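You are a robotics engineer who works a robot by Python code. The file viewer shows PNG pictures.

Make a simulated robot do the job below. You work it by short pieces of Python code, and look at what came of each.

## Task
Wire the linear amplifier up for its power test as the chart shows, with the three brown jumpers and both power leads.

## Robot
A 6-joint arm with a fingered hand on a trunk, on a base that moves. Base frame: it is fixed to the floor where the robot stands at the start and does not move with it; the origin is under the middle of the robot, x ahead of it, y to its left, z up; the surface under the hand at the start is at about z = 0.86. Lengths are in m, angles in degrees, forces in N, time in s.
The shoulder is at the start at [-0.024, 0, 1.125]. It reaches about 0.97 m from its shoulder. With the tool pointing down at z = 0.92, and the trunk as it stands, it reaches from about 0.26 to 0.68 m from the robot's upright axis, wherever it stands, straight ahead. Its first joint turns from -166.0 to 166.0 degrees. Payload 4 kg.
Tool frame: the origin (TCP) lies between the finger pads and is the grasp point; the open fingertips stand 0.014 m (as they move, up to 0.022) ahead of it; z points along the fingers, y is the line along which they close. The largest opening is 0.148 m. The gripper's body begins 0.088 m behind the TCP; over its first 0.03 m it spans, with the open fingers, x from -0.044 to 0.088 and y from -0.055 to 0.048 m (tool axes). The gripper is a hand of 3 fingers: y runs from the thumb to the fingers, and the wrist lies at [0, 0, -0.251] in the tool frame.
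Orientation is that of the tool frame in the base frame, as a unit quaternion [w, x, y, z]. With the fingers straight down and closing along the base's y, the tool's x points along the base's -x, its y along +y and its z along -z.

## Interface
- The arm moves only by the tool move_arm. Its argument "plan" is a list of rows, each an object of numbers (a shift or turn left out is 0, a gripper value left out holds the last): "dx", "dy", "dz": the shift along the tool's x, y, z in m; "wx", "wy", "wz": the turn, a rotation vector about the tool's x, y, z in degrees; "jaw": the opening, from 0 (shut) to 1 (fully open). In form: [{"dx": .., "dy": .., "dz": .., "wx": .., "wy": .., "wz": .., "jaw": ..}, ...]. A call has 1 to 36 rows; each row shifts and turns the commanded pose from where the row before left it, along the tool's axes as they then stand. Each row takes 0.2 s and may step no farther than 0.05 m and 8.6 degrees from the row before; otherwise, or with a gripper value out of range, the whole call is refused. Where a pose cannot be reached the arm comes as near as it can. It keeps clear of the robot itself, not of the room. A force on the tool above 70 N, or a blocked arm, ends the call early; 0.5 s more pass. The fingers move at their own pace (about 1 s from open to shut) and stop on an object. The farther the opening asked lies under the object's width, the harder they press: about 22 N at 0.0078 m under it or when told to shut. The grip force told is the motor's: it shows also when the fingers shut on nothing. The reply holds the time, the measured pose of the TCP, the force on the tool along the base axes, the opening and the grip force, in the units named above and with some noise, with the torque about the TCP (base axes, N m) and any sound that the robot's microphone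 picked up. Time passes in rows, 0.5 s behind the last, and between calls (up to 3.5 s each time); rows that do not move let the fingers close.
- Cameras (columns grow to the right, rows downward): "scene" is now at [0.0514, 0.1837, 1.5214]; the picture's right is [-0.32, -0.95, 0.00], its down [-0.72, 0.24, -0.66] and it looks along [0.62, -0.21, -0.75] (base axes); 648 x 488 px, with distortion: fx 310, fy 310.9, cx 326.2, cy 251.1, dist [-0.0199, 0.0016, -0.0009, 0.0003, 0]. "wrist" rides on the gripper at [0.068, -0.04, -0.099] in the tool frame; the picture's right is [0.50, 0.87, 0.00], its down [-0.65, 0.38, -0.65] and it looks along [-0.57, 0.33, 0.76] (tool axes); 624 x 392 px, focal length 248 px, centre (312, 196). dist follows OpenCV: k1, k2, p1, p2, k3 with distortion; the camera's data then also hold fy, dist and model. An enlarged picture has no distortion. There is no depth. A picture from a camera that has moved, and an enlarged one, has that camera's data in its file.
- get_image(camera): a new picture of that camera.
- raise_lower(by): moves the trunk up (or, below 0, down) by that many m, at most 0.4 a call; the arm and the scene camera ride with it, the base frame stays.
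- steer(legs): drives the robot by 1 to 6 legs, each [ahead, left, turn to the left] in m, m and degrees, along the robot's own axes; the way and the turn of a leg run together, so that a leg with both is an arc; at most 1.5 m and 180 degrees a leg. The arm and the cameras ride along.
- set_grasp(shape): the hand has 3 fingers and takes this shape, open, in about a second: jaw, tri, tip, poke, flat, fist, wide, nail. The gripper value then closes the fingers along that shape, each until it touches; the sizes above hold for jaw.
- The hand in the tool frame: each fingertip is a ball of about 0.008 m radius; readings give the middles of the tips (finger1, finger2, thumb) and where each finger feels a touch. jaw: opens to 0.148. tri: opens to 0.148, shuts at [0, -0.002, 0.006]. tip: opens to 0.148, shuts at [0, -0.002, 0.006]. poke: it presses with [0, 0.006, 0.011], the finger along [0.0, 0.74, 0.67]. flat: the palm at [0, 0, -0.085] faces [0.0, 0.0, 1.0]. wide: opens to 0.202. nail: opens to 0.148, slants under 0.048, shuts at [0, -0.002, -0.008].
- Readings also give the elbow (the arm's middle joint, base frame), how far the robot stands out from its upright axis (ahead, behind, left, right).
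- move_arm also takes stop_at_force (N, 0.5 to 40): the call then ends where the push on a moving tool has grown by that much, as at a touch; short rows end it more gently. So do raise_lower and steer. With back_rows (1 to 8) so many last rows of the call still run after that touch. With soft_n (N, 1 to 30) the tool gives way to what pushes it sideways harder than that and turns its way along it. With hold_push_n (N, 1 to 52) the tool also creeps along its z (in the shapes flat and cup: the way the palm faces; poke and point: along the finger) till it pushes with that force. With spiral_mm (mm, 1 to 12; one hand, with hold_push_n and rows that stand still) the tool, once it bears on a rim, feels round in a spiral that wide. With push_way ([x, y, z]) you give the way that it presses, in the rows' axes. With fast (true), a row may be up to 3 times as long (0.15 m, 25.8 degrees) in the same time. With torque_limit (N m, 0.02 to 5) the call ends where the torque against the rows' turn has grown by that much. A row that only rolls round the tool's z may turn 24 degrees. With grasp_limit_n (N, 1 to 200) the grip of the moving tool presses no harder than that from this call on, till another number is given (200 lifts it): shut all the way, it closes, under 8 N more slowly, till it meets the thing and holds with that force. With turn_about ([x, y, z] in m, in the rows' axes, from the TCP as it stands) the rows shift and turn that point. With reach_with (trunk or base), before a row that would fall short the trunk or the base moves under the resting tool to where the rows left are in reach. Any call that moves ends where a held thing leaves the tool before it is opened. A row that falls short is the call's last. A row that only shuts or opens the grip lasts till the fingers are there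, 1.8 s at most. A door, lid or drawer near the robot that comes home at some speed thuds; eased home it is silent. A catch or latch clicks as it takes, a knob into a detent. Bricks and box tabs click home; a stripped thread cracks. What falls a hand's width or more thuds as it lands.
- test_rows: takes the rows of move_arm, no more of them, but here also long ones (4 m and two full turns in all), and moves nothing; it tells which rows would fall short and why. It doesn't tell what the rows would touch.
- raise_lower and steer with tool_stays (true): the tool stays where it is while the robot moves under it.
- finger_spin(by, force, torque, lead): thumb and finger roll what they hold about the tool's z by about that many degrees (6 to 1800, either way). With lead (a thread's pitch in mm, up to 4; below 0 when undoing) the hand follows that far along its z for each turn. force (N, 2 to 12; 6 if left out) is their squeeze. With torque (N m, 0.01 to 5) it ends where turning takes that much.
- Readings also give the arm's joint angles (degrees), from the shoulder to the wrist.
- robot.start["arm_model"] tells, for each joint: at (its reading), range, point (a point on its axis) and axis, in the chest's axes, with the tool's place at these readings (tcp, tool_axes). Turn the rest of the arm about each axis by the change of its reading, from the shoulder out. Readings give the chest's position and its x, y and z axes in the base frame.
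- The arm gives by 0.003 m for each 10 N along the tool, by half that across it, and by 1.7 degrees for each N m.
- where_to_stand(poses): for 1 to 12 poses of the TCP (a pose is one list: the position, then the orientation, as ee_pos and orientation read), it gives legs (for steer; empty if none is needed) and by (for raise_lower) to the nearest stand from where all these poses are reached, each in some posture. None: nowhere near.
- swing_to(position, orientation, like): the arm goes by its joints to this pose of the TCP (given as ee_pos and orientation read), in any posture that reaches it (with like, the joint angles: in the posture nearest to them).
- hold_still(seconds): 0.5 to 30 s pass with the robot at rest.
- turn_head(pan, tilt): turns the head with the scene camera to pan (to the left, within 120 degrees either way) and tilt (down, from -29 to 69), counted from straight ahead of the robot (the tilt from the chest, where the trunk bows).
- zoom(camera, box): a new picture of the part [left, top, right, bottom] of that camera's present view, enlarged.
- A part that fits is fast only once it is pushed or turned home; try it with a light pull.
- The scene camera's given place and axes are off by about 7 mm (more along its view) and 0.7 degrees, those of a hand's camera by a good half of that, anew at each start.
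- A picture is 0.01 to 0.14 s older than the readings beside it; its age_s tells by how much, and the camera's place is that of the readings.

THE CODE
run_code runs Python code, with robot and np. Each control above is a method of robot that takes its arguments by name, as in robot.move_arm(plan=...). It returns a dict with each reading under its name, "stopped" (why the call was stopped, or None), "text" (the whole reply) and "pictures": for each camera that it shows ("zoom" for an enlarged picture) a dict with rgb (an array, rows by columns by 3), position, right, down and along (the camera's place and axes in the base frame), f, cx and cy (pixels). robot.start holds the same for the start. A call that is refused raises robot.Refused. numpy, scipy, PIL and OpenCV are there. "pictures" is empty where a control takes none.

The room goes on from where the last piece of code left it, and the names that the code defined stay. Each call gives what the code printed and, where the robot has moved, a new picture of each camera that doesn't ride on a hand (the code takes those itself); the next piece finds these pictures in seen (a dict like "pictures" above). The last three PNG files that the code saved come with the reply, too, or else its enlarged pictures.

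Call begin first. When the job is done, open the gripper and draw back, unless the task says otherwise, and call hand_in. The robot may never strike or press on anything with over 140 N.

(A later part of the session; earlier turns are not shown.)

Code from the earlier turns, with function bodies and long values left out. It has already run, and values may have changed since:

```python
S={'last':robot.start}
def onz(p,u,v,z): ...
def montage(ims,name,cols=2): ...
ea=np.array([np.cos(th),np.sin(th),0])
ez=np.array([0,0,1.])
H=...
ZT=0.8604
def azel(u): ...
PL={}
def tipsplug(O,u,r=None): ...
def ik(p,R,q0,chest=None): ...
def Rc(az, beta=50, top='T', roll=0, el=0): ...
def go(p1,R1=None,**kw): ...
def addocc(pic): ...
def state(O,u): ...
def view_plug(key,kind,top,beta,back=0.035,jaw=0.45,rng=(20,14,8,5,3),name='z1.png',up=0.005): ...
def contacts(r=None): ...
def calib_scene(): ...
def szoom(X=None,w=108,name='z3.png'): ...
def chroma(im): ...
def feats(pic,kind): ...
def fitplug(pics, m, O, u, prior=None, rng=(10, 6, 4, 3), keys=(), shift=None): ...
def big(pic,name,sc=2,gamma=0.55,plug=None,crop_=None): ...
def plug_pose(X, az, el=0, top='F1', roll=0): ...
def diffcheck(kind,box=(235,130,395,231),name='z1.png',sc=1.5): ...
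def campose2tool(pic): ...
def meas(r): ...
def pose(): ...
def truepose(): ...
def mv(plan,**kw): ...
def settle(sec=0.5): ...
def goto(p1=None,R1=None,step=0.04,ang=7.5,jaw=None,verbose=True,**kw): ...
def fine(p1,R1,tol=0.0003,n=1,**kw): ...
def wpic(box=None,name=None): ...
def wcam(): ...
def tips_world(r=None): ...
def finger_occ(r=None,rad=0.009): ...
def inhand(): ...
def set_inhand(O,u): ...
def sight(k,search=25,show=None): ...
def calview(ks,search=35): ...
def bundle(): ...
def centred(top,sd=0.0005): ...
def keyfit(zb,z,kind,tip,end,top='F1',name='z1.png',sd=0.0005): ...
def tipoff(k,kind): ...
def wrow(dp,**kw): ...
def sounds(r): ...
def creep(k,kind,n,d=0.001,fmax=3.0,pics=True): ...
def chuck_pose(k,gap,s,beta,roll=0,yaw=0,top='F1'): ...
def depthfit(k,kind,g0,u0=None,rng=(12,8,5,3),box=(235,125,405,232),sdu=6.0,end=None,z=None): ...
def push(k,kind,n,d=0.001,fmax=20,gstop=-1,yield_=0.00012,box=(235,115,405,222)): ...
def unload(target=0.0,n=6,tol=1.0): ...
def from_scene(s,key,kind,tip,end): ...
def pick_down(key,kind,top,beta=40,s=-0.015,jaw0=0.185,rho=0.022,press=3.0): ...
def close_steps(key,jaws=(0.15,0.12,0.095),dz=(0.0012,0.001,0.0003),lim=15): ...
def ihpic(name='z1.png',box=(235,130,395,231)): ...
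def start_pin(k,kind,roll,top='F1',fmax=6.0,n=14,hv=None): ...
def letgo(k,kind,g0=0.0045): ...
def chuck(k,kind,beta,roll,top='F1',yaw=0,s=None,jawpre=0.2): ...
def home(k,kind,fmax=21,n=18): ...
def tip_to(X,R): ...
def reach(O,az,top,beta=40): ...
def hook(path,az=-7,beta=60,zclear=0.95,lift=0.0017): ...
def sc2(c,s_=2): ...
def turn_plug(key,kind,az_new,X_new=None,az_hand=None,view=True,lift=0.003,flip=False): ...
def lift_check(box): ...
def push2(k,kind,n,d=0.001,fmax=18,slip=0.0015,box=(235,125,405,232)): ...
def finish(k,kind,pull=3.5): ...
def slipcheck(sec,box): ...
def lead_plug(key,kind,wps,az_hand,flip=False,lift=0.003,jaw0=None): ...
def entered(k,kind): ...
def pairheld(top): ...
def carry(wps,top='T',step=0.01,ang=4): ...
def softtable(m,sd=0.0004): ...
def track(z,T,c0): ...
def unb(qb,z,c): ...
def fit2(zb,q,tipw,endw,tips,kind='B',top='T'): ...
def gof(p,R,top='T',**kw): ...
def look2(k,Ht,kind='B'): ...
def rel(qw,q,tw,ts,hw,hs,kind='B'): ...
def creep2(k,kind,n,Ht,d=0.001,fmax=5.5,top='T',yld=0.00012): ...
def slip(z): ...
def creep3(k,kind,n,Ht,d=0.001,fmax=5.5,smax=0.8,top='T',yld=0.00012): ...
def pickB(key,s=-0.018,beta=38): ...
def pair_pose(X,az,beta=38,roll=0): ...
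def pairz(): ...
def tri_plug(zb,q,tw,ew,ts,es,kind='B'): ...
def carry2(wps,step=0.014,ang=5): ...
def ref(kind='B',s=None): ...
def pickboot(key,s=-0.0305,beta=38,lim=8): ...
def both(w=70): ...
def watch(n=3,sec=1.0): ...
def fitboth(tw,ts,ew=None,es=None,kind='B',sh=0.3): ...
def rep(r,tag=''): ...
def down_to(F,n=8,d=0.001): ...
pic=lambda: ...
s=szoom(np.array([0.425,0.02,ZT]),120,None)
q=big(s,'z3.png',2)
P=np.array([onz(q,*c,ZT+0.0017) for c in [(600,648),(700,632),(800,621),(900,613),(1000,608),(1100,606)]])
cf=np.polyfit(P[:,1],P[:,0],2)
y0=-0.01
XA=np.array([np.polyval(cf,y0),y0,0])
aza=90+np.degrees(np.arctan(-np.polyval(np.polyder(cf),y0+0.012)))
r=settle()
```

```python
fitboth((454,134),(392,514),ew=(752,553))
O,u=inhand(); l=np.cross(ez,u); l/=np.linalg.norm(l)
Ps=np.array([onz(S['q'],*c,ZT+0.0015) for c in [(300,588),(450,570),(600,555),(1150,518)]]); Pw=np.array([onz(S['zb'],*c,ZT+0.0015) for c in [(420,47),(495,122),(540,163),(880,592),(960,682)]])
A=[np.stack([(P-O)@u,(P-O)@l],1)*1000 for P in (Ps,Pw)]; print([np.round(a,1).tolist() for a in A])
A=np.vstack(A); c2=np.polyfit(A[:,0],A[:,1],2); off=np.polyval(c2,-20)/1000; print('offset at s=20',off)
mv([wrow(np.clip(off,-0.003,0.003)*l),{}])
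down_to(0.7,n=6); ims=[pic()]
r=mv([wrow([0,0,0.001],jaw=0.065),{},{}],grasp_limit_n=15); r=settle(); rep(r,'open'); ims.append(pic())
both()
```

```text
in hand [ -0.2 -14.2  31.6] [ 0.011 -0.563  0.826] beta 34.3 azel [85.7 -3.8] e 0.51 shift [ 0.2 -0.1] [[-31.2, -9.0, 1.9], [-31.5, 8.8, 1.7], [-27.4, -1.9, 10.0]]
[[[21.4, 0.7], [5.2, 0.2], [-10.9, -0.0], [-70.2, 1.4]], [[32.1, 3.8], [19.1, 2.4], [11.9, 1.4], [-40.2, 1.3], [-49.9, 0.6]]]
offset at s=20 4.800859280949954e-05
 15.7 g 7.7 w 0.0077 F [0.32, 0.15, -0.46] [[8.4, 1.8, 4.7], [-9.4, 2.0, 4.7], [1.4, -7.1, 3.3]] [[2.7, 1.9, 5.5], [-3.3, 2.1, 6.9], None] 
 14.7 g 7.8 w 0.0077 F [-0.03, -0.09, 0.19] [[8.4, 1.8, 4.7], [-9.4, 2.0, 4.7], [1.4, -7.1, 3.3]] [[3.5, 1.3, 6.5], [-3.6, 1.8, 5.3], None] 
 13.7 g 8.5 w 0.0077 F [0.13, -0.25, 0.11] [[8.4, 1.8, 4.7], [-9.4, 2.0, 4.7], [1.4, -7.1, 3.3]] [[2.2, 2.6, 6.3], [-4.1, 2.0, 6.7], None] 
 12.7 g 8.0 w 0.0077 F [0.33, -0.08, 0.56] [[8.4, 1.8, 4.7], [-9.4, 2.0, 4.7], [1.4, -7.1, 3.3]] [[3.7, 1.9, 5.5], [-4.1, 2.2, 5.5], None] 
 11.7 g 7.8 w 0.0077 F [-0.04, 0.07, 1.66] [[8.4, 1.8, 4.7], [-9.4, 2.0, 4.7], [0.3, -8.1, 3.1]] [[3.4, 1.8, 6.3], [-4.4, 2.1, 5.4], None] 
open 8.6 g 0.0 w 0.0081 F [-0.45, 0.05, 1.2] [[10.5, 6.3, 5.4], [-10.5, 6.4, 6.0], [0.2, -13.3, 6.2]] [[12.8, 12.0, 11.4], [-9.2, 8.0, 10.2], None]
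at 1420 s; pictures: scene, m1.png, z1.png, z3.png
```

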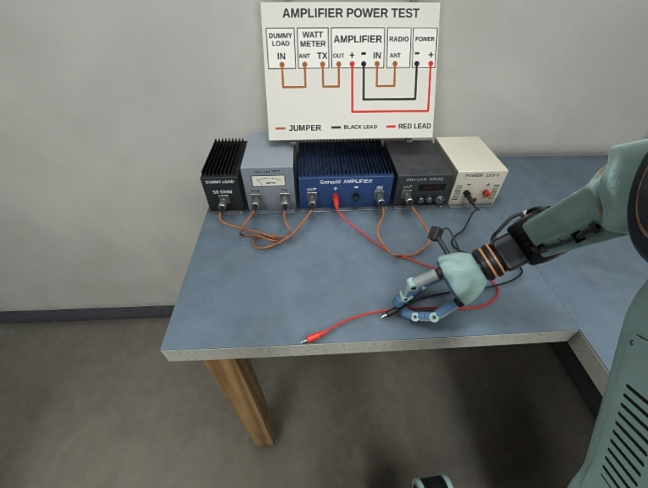

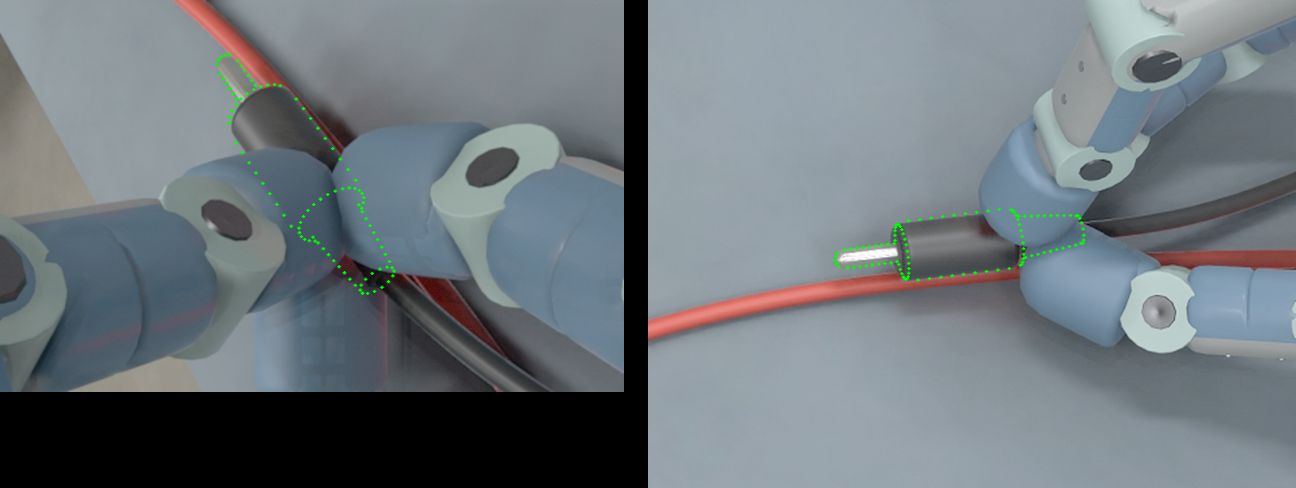

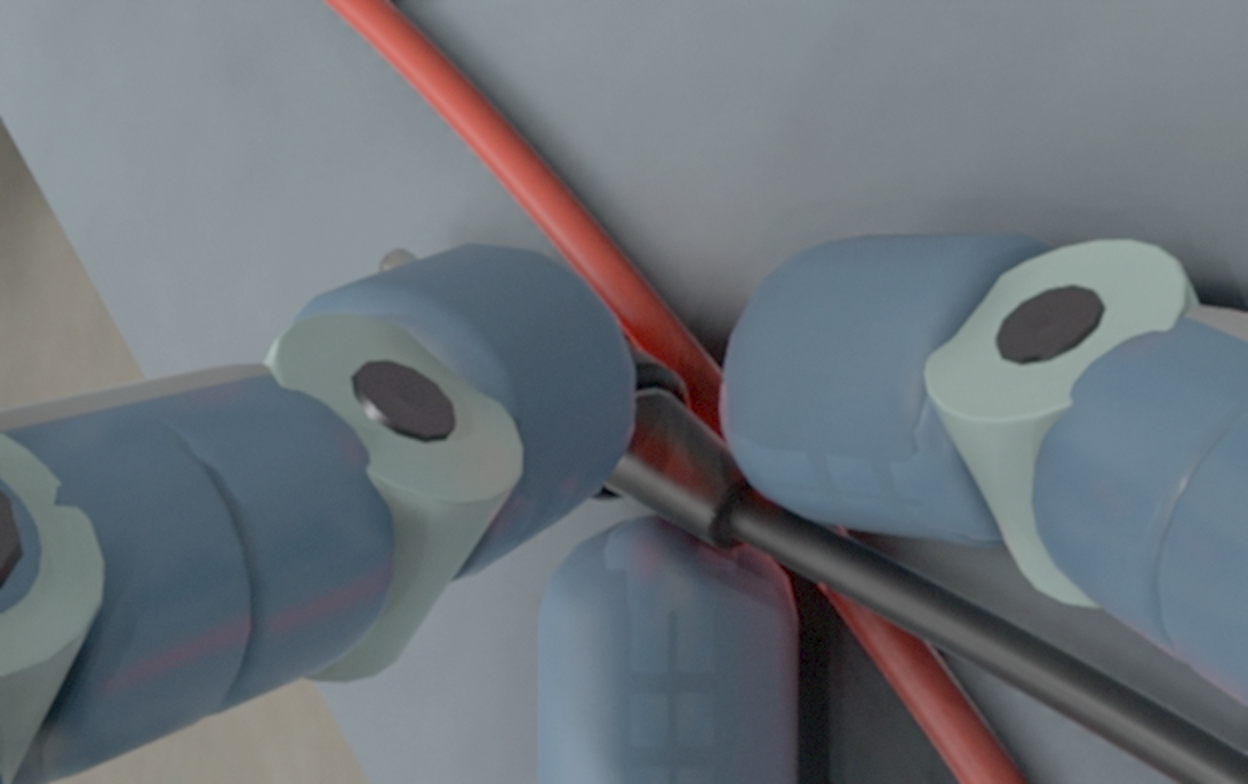

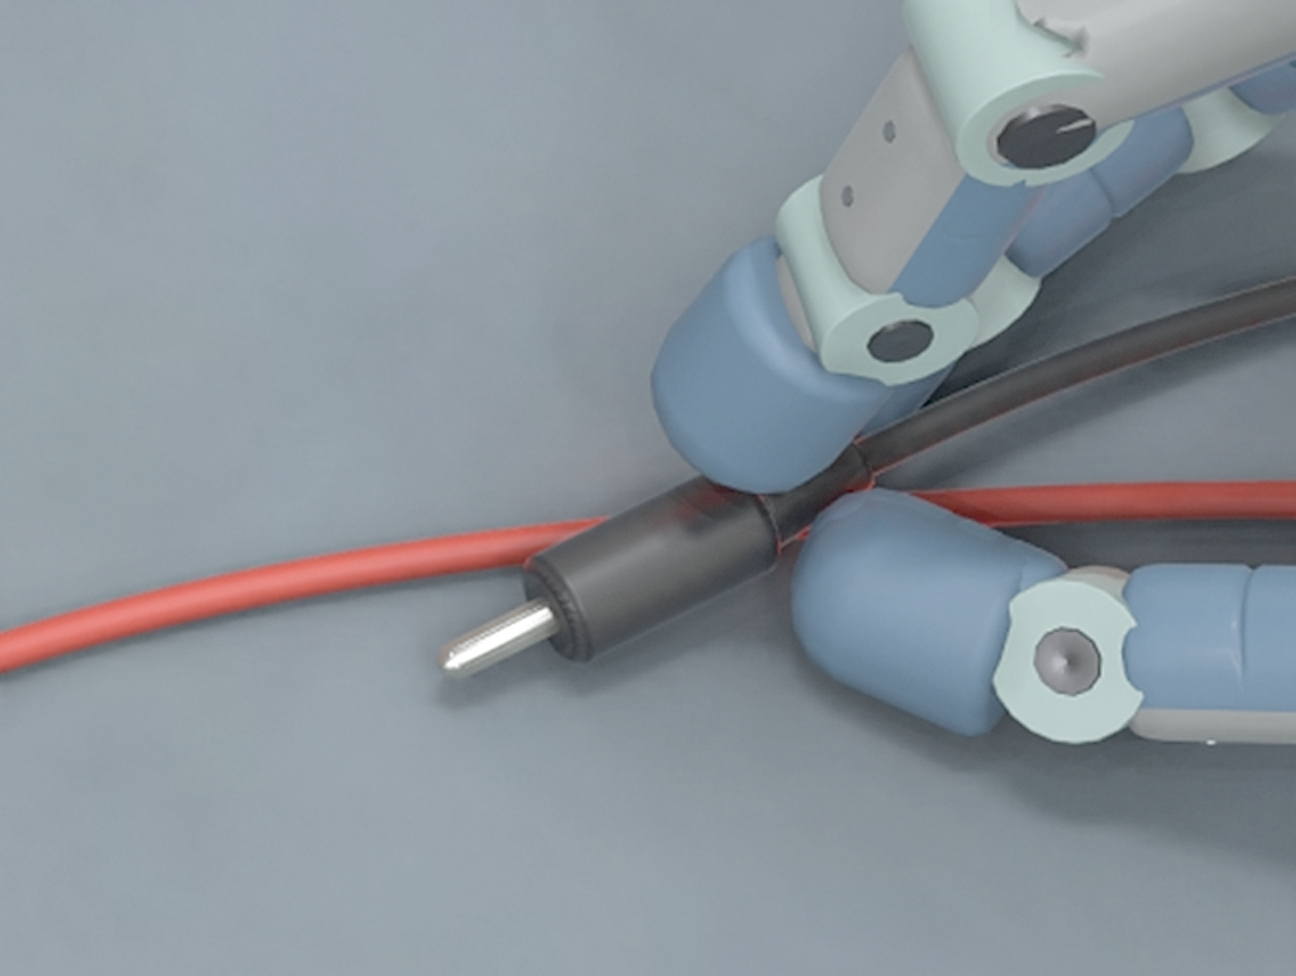

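```python
O,u=tri_plug(S['zb'],S['q'],(401,268),(735,513),(455,660),(868,463)); PL['Kb']=(O,u)
l=np.cross(ez,u); l/=np.linalg.norm(l)
Ps=np.array([onz(S['q'],*c,ZT+0.0015) for c in [(300,575),(450,552),(1000,506),(1150,500)]]); Pw=np.array([onz(S['zb'],*c,ZT+0.0015) for c in [(520,168),(600,265),(670,350),(870,630),(950,730)]])
print([np.round(np.stack([(P-O)@u,(P-O)@l],1)*1000,1).tolist() for P in (Ps,Pw)])
```

```text
L 49.5 miss [0.  0.  0.7 0.7] O [0.3795 0.0226 0.8671] azel [104.6  -6.8] axis height at s=0,10,18,24,37: [np.float64(6.7), np.float64(7.9), np.float64(8.8), np.float64(9.5), np.float64(11.1)]
[[-39.6, -10.2, -2.5], [-32.6, 9.7, -2.1], [-26.1, -4.4, 14.1]]
[[[19.9, -17.5], [4.1, -13.3], [-51.6, 6.2], [-66.5, 12.3]], [[5.2, -12.5], [-7.2, -8.6], [-17.4, -5.4], [-44.8, 5.5], [-54.2, 8.5]]]
at 1420 s; pictures: none, as the robot has not moved
```

```python
def regrip(key,daz=0,s=0.0300,jaw=0.09):
    O,u=PL[key]; az=azel(u)[0]; R1=Rc(az+daz,38,'T'); PMo=np.array([0,0.004+0.037*jaw,0.006])
    mv([wrow([0,0,0.003],jaw=jaw),{}])
    C=O-s*u; C[2]=ZT+0.0108
    r=goto(C-R1@PMo,R1,step=0.002,ang=3,verbose=False,stop_at_force=2); r=settle(); rep(r,'fw'); print(tipsplug(O,u).tolist())
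    r=mv([wrow([0,0,-0.0025]),{},{}]); rep(r,'down'); ims=[pic()]
    r=mv([wrow([0,0,-0.001],jaw=0.062),{}]); rep(r,'near')
    r=mv([wrow([0,0,-0.0007],jaw=0.036),{}],grasp_limit_n=5); rep(r,'close'); ims.append(pic())
    set_inhand(O,u)
    if pairheld('T'):
        r=mv([wrow([0,0,0.003],jaw=0.0),wrow([0,0,0.003]),wrow([0,0,0.004]),wrow([0,0,0.004])],grasp_limit_n=8); rep(r,'lift')
        r=gof(pose()[0]+[0,0,0.008],pose()[1],step=0.004); r=settle(); rep(r,'lifted')
    montage(ims,'m1.png'); both()
regrip('Kb',daz=-2)
```

```text
fw 11.2 g 0.0 w 0.0123 F [-0.25, 0.3, -0.09] [[13.1, 7.0, 5.1], [-13.3, 8.3, 5.7], [-0.3, -15.2, 6.1]] [] 
[[-31.1, -13.1, 1.6], [-30.4, 13.3, 0.3], [-18.3, -0.2, 20.1]]
down 9.0 g 0.1 w 0.0124 F [-0.14, 0.07, 0.06] [[13.1, 7.0, 5.1], [-13.4, 7.6, 5.7], [-0.3, -15.2, 6.1]] [] 
near 12.1 g 0.0 w 0.0109 F None [[7.8, 3.1, 5.3], [-9.0, 3.0, 3.0], [0.2, -6.3, 2.9]] [[2.7, 3.0, 5.6], [-3.5, 3.0, 5.3], None] 
close 10.4 g 4.9 w 0.0086 F None [[9.2, 4.4, 5.3], [-9.7, 3.7, 3.9], [-0.1, -7.5, 3.8]] [[3.2, 3.8, 6.1], [-4.0, 5.1, 6.2], None] 
lift 25.5 g 8.0 w 0.0081 F None [[7.9, 2.8, 4.0], [-9.0, 3.3, 4.1], [0.2, -6.8, 2.4]] [[3.1, 3.4, 4.9], [-3.3, 3.2, 6.3], None] 
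lifted 33.3 g 8.1 w 0.0081 F [0.15, 0.08, 0.0] [[7.9, 2.8, 4.0], [-9.0, 3.3, 4.1], [0.2, -6.8, 2.4]] [[2.8, 2.3, 5.0], [-4.0, 3.2, 5.7], None]
at 1428 s; pictures: scene, m1.png, z1.png, z3.png
```

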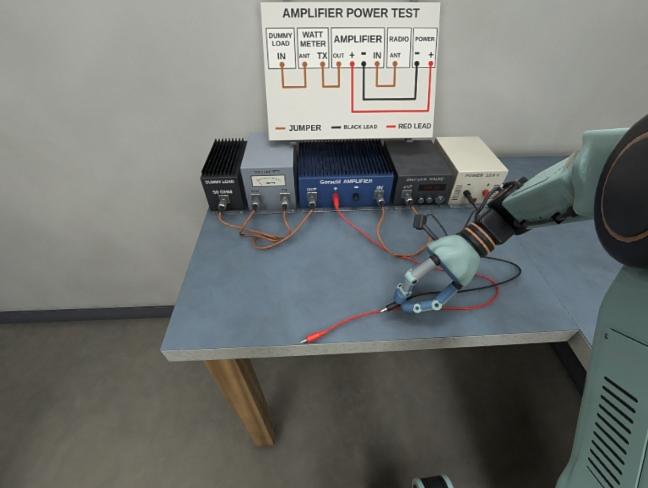

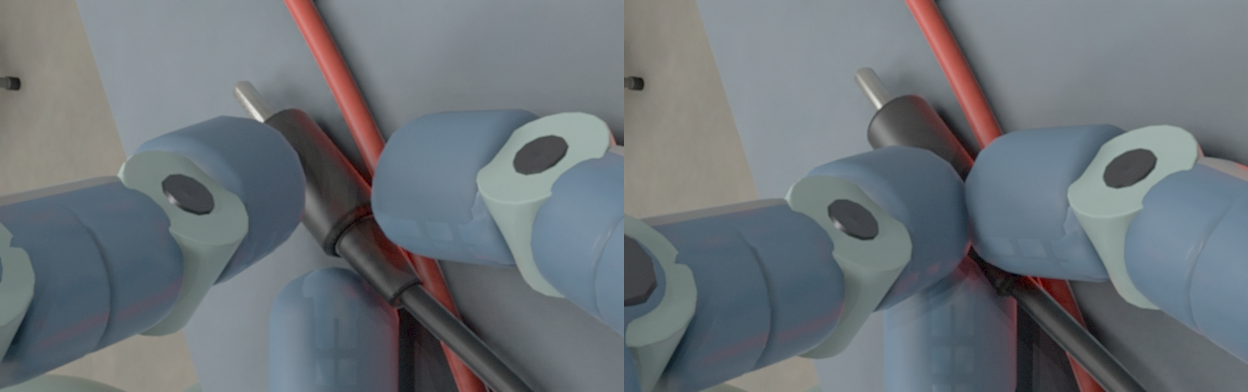

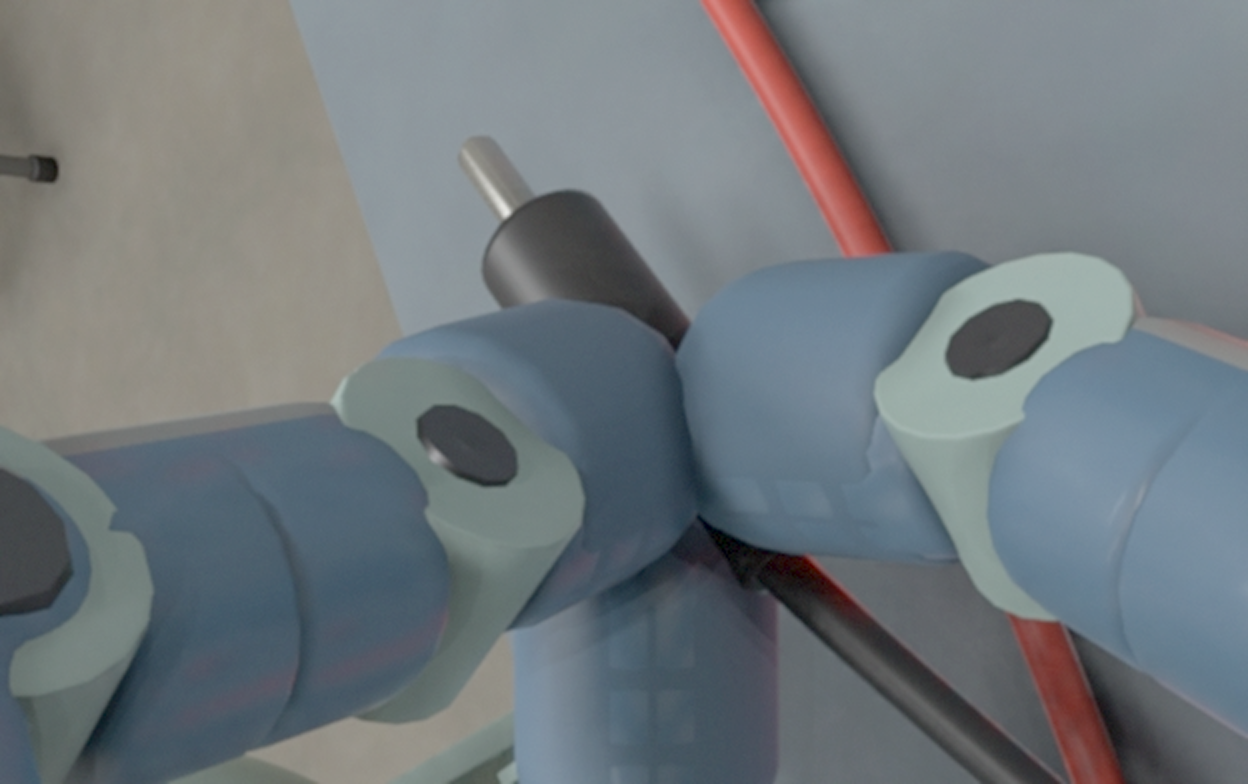

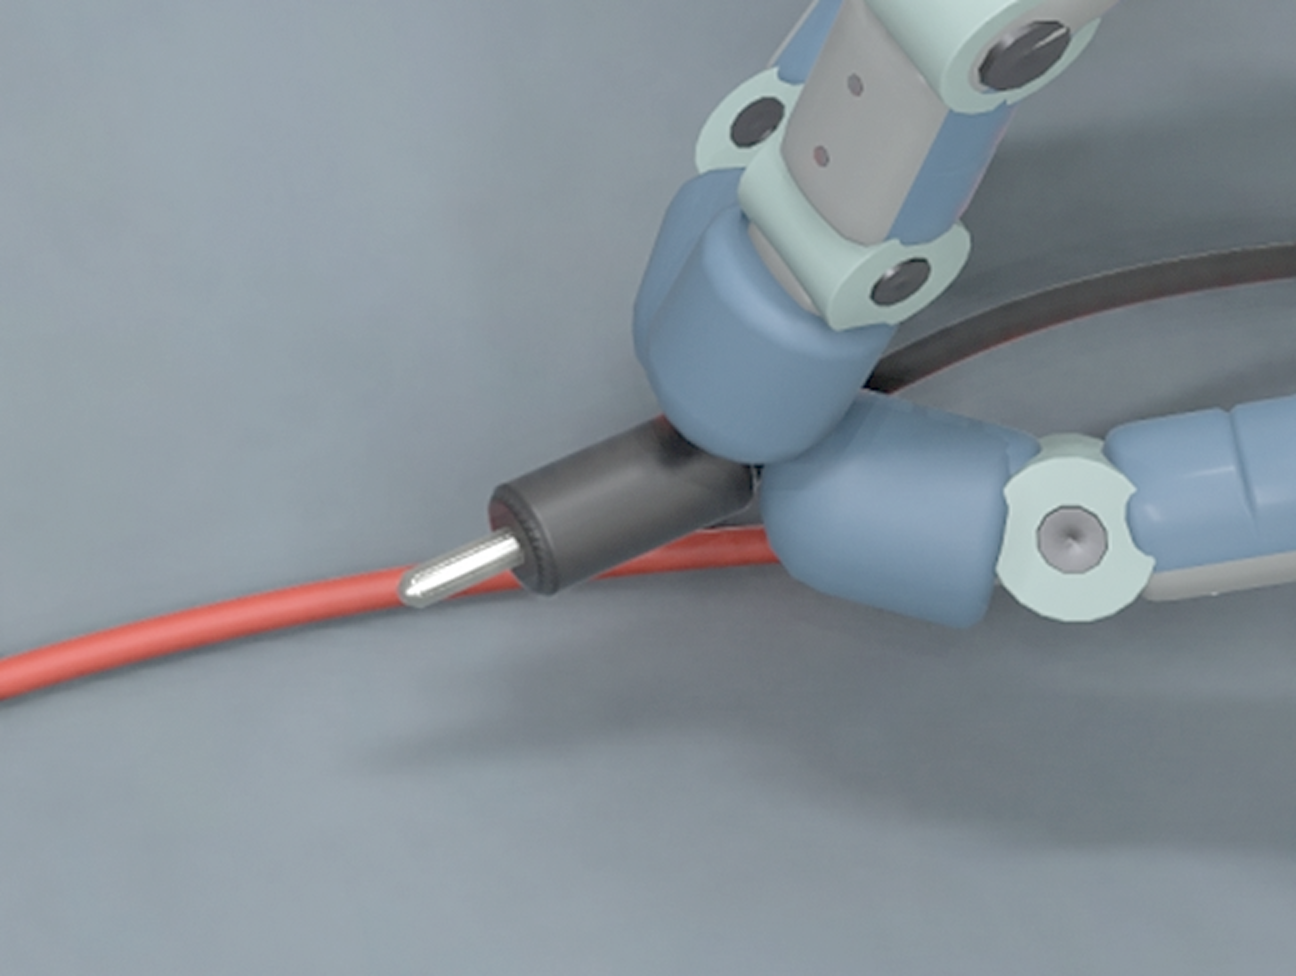

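```python
fitboth((479,154),(415,588),ew=(760,565))
k='AM'; Ht=H[k].copy()
for az in (-7.2,-5):
  for rl in (10,13,16,20):
    q_,e=ik(*plug_pose(H[k]-0.0*ea,az,roll=rl,top='T'),[0,20,0,115,0,-30,-160]); print(az,rl,np.round(q_),round(e,1))
ok=carry2([((0.42,0.06,0.91),90,-4,0),((0.49,0.10,0.915),62,-3,4),((0.56,0.075,0.92),32,-2,10)])
both()
```

```text
in hand [ -1.2 -11.9  32.4] [-0.014 -0.522  0.853] beta 31.5 azel [103.6  -6.5] e 0.72 shift [-1.5 -0.6] [[-32.0, -8.6, 2.3], [-31.9, 8.3, 1.8], [-28.3, -1.0, 11.3]]
-7.2 10 [  -2.   19.    0.  107.   12.  -17. -179.] 0.0
-7.2 13 [  -1.   19.    0.  107.    4.  -17. -169.] 0.0
-7.2 16 [   0.   19.    0.  107.   -4.  -18. -159.] 0.0
-7.2 20 [   1.   19.    0.  107.  -13.  -19. -147.] 0.0
-5 10 [  -0.   19.    0.  107.    2.  -16. -170.] 0.0
-5 13 [   0.   19.    0.  107.   -7.  -17. -160.] 0.0
-5 16 [   1.   19.    0.  107.  -14.  -18. -151.] 0.0
-5 20 [   2.   19.    0.  107.  -22.  -20. -140.] 0.0
[11.0, 6.8, 0.0, 121.8, -80.9, -40.6, -119.5] 8.3 0.008 [[0.0079, 0.0028, 0.004], [-0.009, 0.0033, 0.0041], [0.0002, -0.0068, 0.0024]] [[0.0028, 0.0021, 0.0049], [-0.0033, 0.0027, 0.0051], None] [-0.12, 0.03, -0.18]
at 1438 s; pictures: scene, m1.png, z1.png, z3.png
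```

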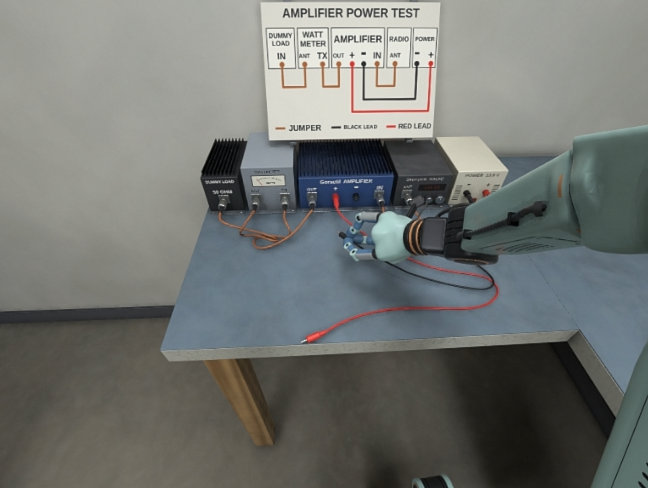

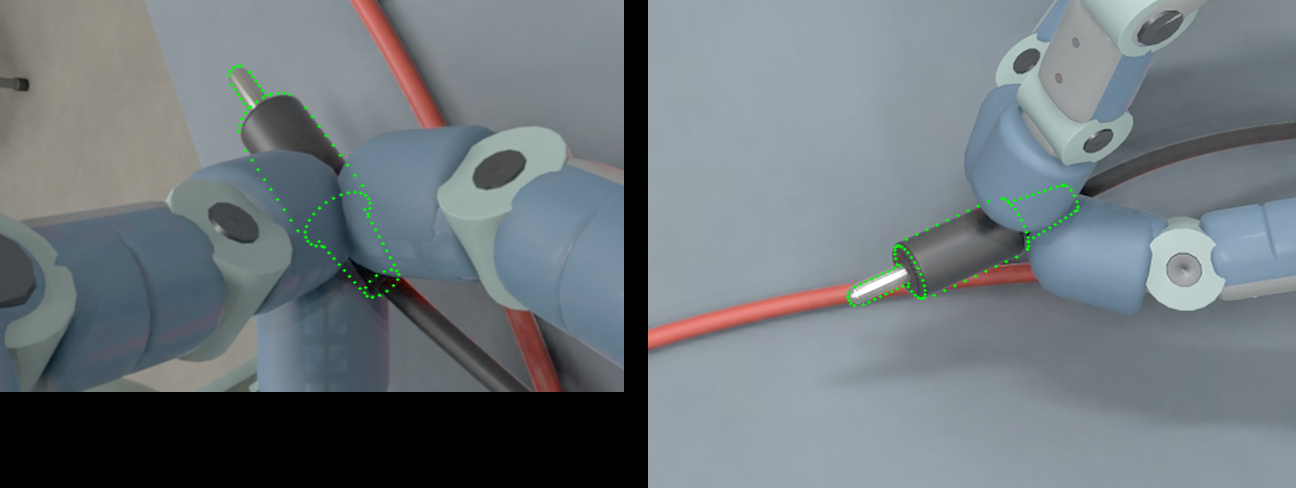

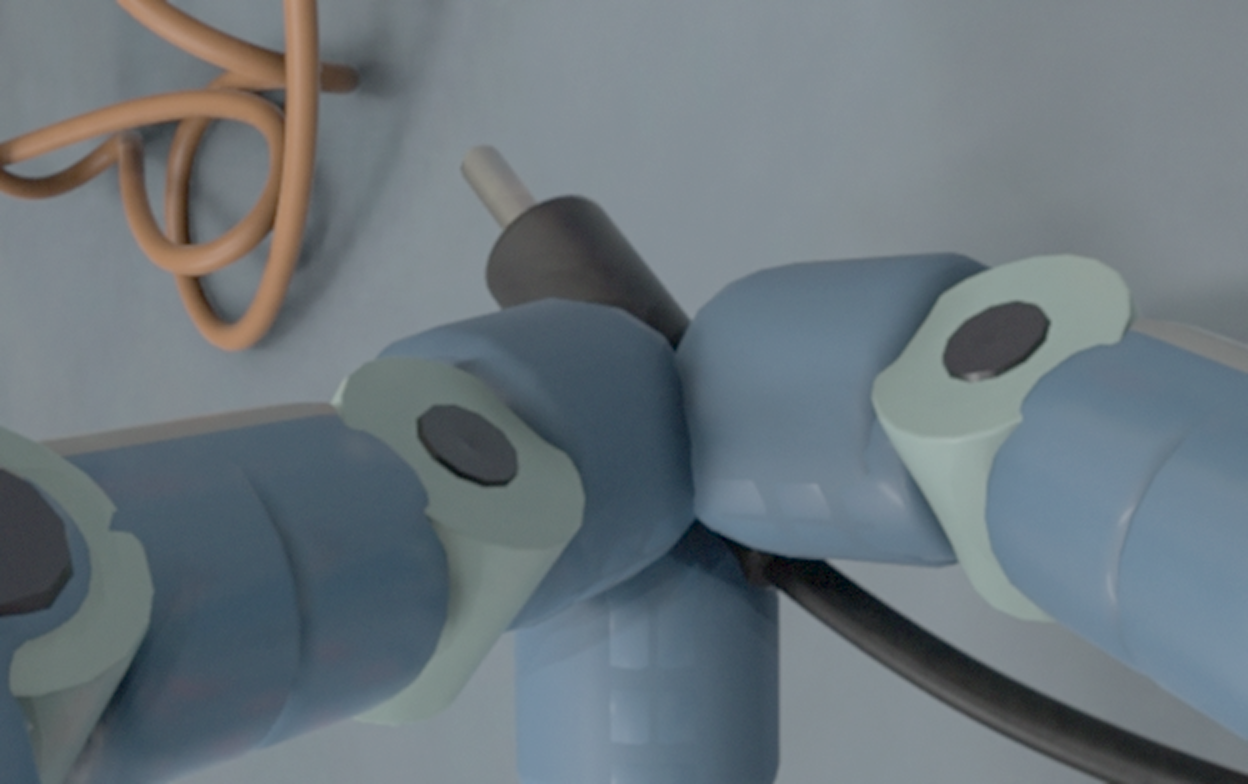

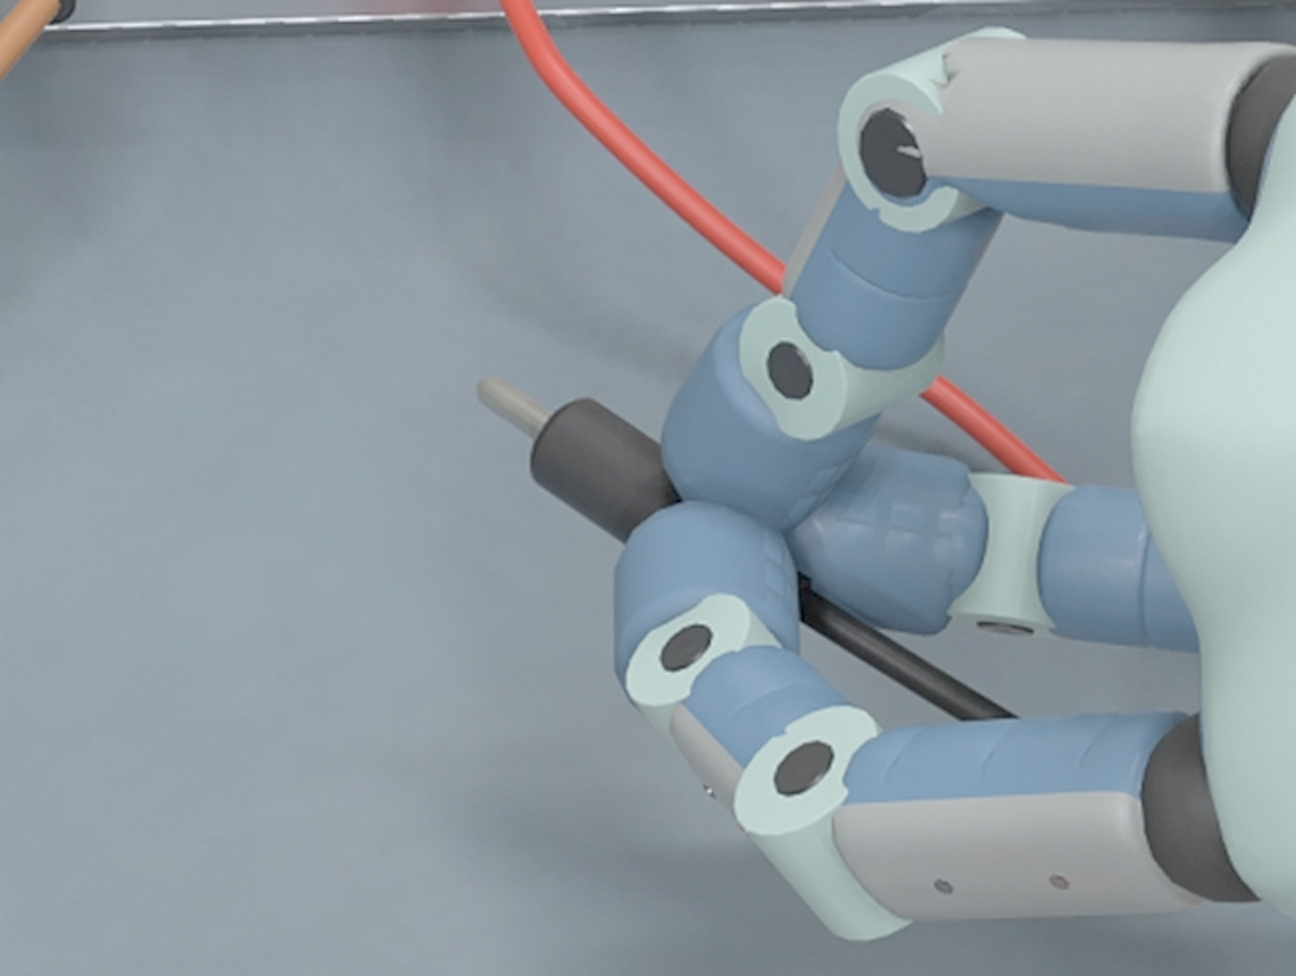

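```python
fitboth((482,165),(491,390),ew=(763,567))
ok=carry2([((0.615,0.035,0.92),10,-1,14),(Ht-0.052*ea+0.008*ez,-2,0,15),(Ht-0.030*ea,-6.5,0,15)],step=0.01,ang=3)
hv,sc,im=sight(k)
w=wpic(name='z2.png')
both(54)
```

```text
in hand [ -2.  -11.2  32.9] [-0.027 -0.518  0.855] beta 31.2 azel [32.8 -2.1] e 0.3 shift [ 0.  -1.1] [[-32.2, -9.4, 1.5], [-31.9, 7.3, 3.8], [-28.4, -3.4, 11.7]]
problem at (0.615, 0.035, 0.92) None
sight AM score 110 occ False offset [ 0.    1.35 -0.37]
at 1443 s; pictures: scene, z2.png, z1.png, z3.png
```

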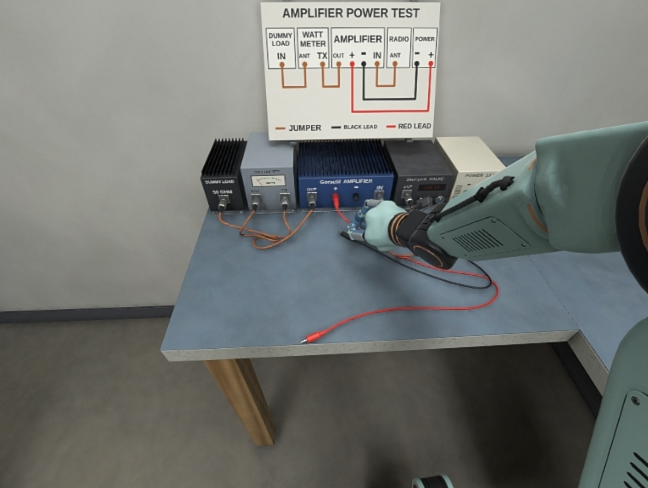

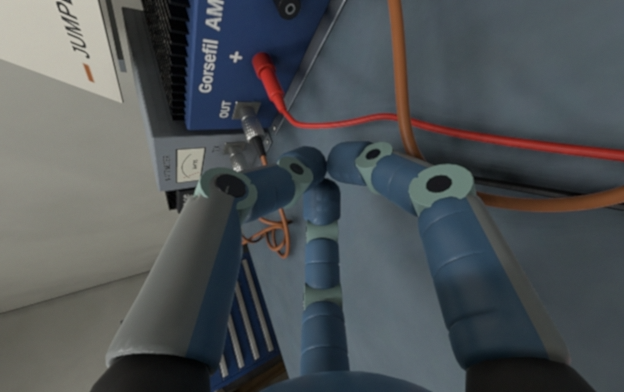

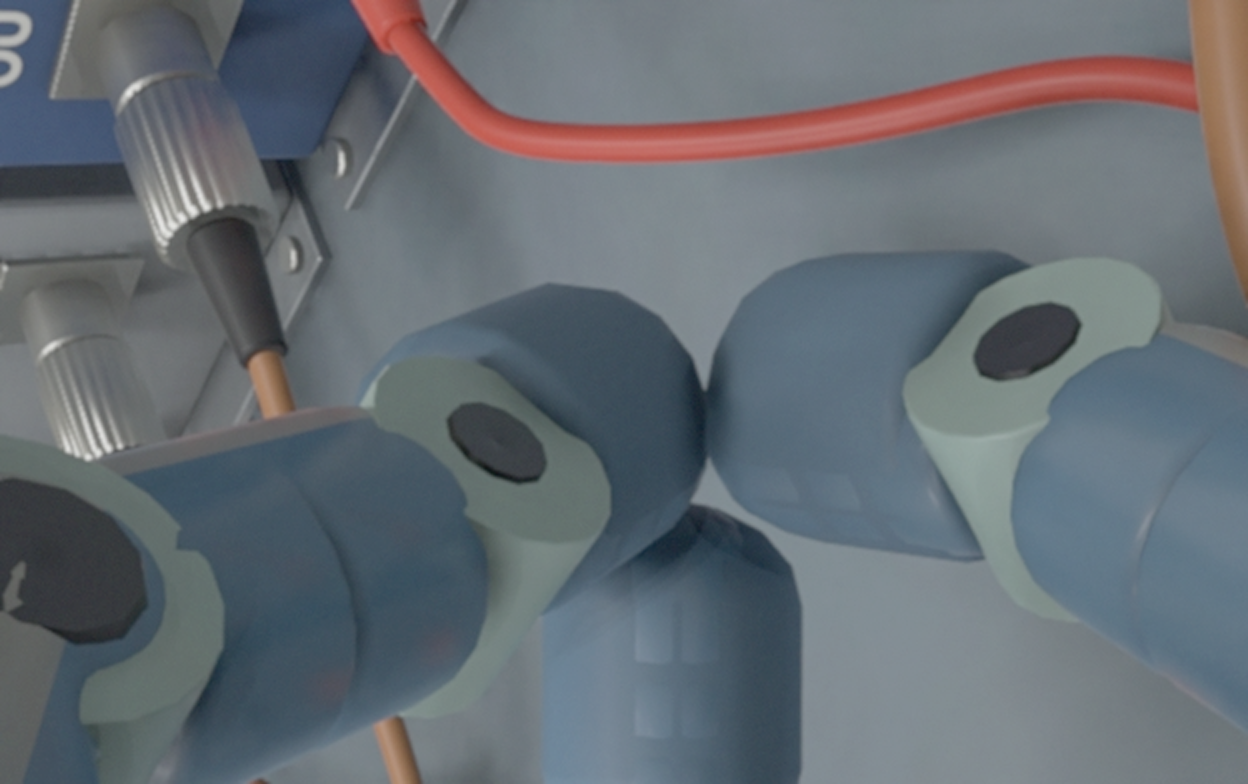

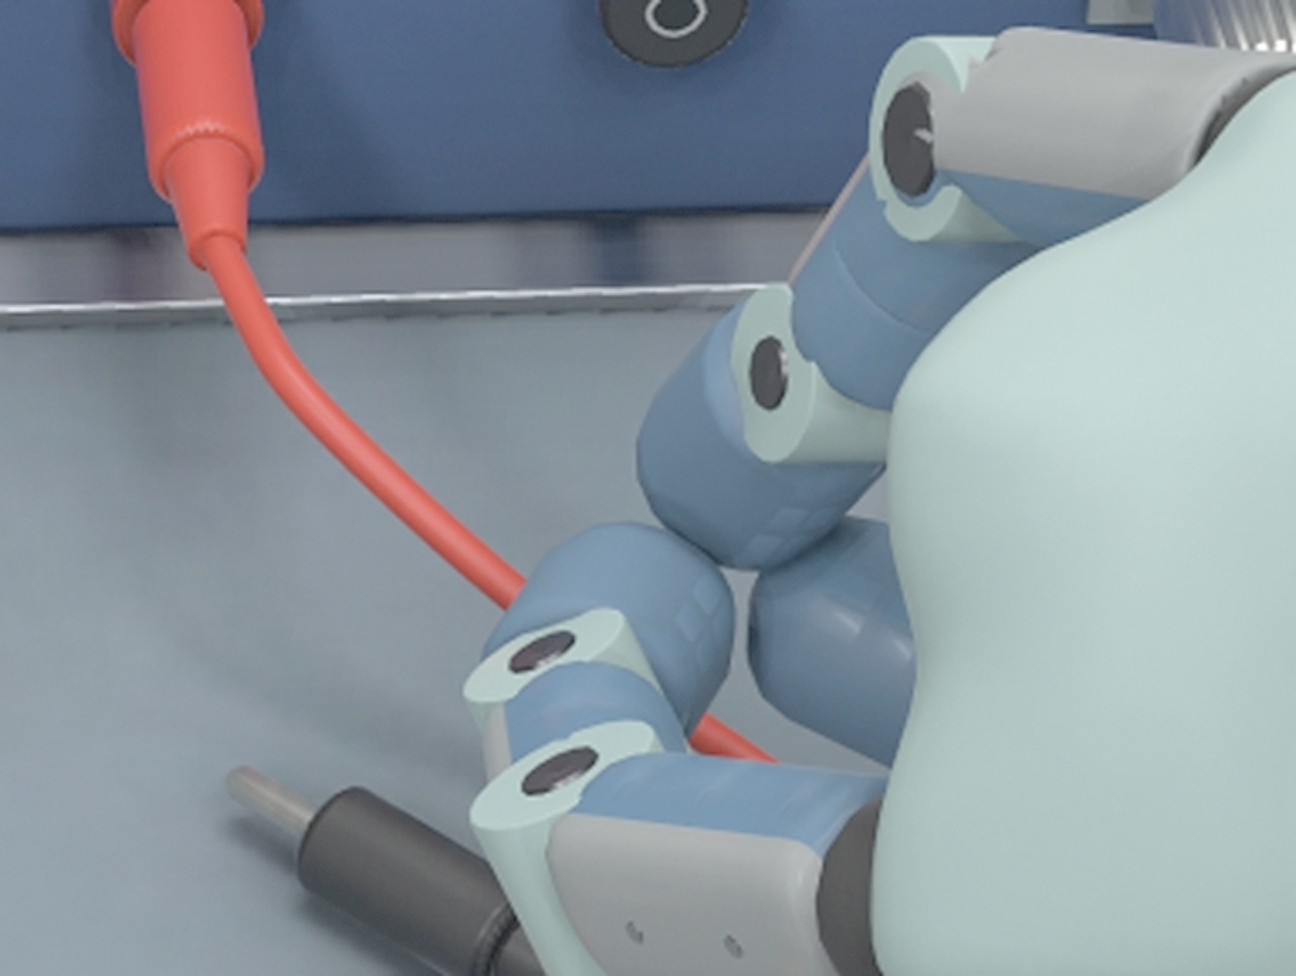

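```python
mv([{'jaw':0.3}],grasp_limit_n=15)
go(pose()[0]+[-0.03,0,0.08],step=0.02)
go([0.50,-0.13,1.07],Rc(60,38,'T'),step=0.03)
s=szoom(np.array([0.53,-0.0,ZT]),170,None); q=big(s,'z3.png',2); S['q']=q; S['s']=s
```

```text
at 1448 s; pictures: scene, z3.png
```

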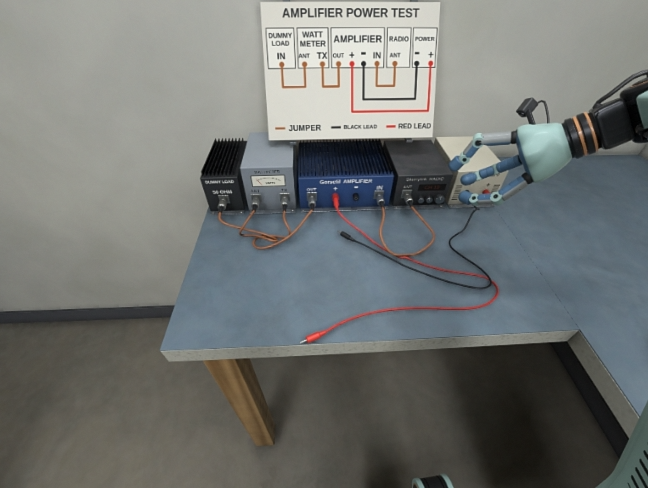

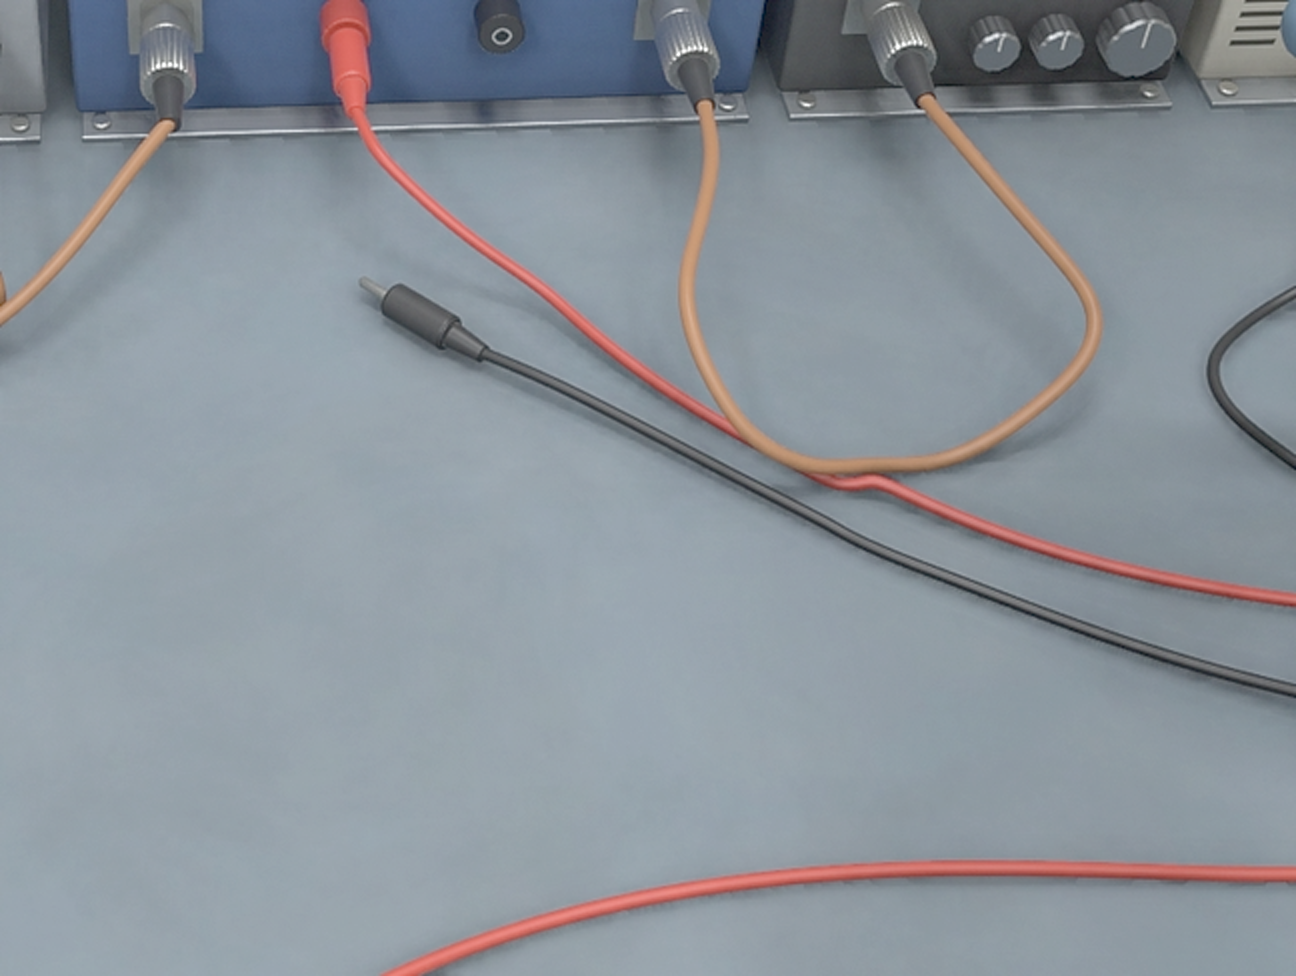

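```python
from_scene(s,'Kb','B',unb(q,s,(360,281)),unb(q,s,(485,355)))
P=np.array([onz(q,*c,ZT+0.0015) for c in [(500,935),(600,907),(700,888),(800,876),(900,869),(1000,868)]]); print(np.round(P,4))
cf=np.polyfit(P[:,1],P[:,0],2); y0=0.035; XS=np.array([np.polyval(cf,y0),y0,0]); azs=90+np.degrees(np.arctan(-np.polyval(np.polyder(cf),y0+0.005))); print(XS,azs)
O,u=PL['Kb']; az=azel(u)[0]
go(np.array([O[0],O[1],0.97])-0.06*u,Rc(az,38,'T'),step=0.03); print(S['last']['joint angles'])
z=view_plug('Kb','B','T',38,up=0.02,jaw=0.36,rng=(16,12,8,5,3),name='z2.png')
w=wpic(name='z1.png')
```

```text
Kb [0.6188 0.0575 0.8656] [35.8 -1.6] 0.0509 0.06
[[ 0.3873  0.0815  0.8619]
 [ 0.3908  0.0546  0.8619]
 [ 0.3918  0.028   0.8619]
 [ 0.3907  0.0017  0.8619]
 [ 0.3882 -0.0243  0.8619]
 [ 0.3839 -0.0497  0.8619]]
[0.3916 0.035  0.    ] 92.22762212975269
[13.0, 7.0, 0.0, 108.9, -103.3, -39.3, -105.6]
Kb [0.618  0.059  0.8653] [37.4533  0.    ] 0.28 [11.4, 12.3, 0.0, 109.7, -95.1, -36.9, -114.9]
at 1452 s; pictures: scene, z2.png, z1.png
```

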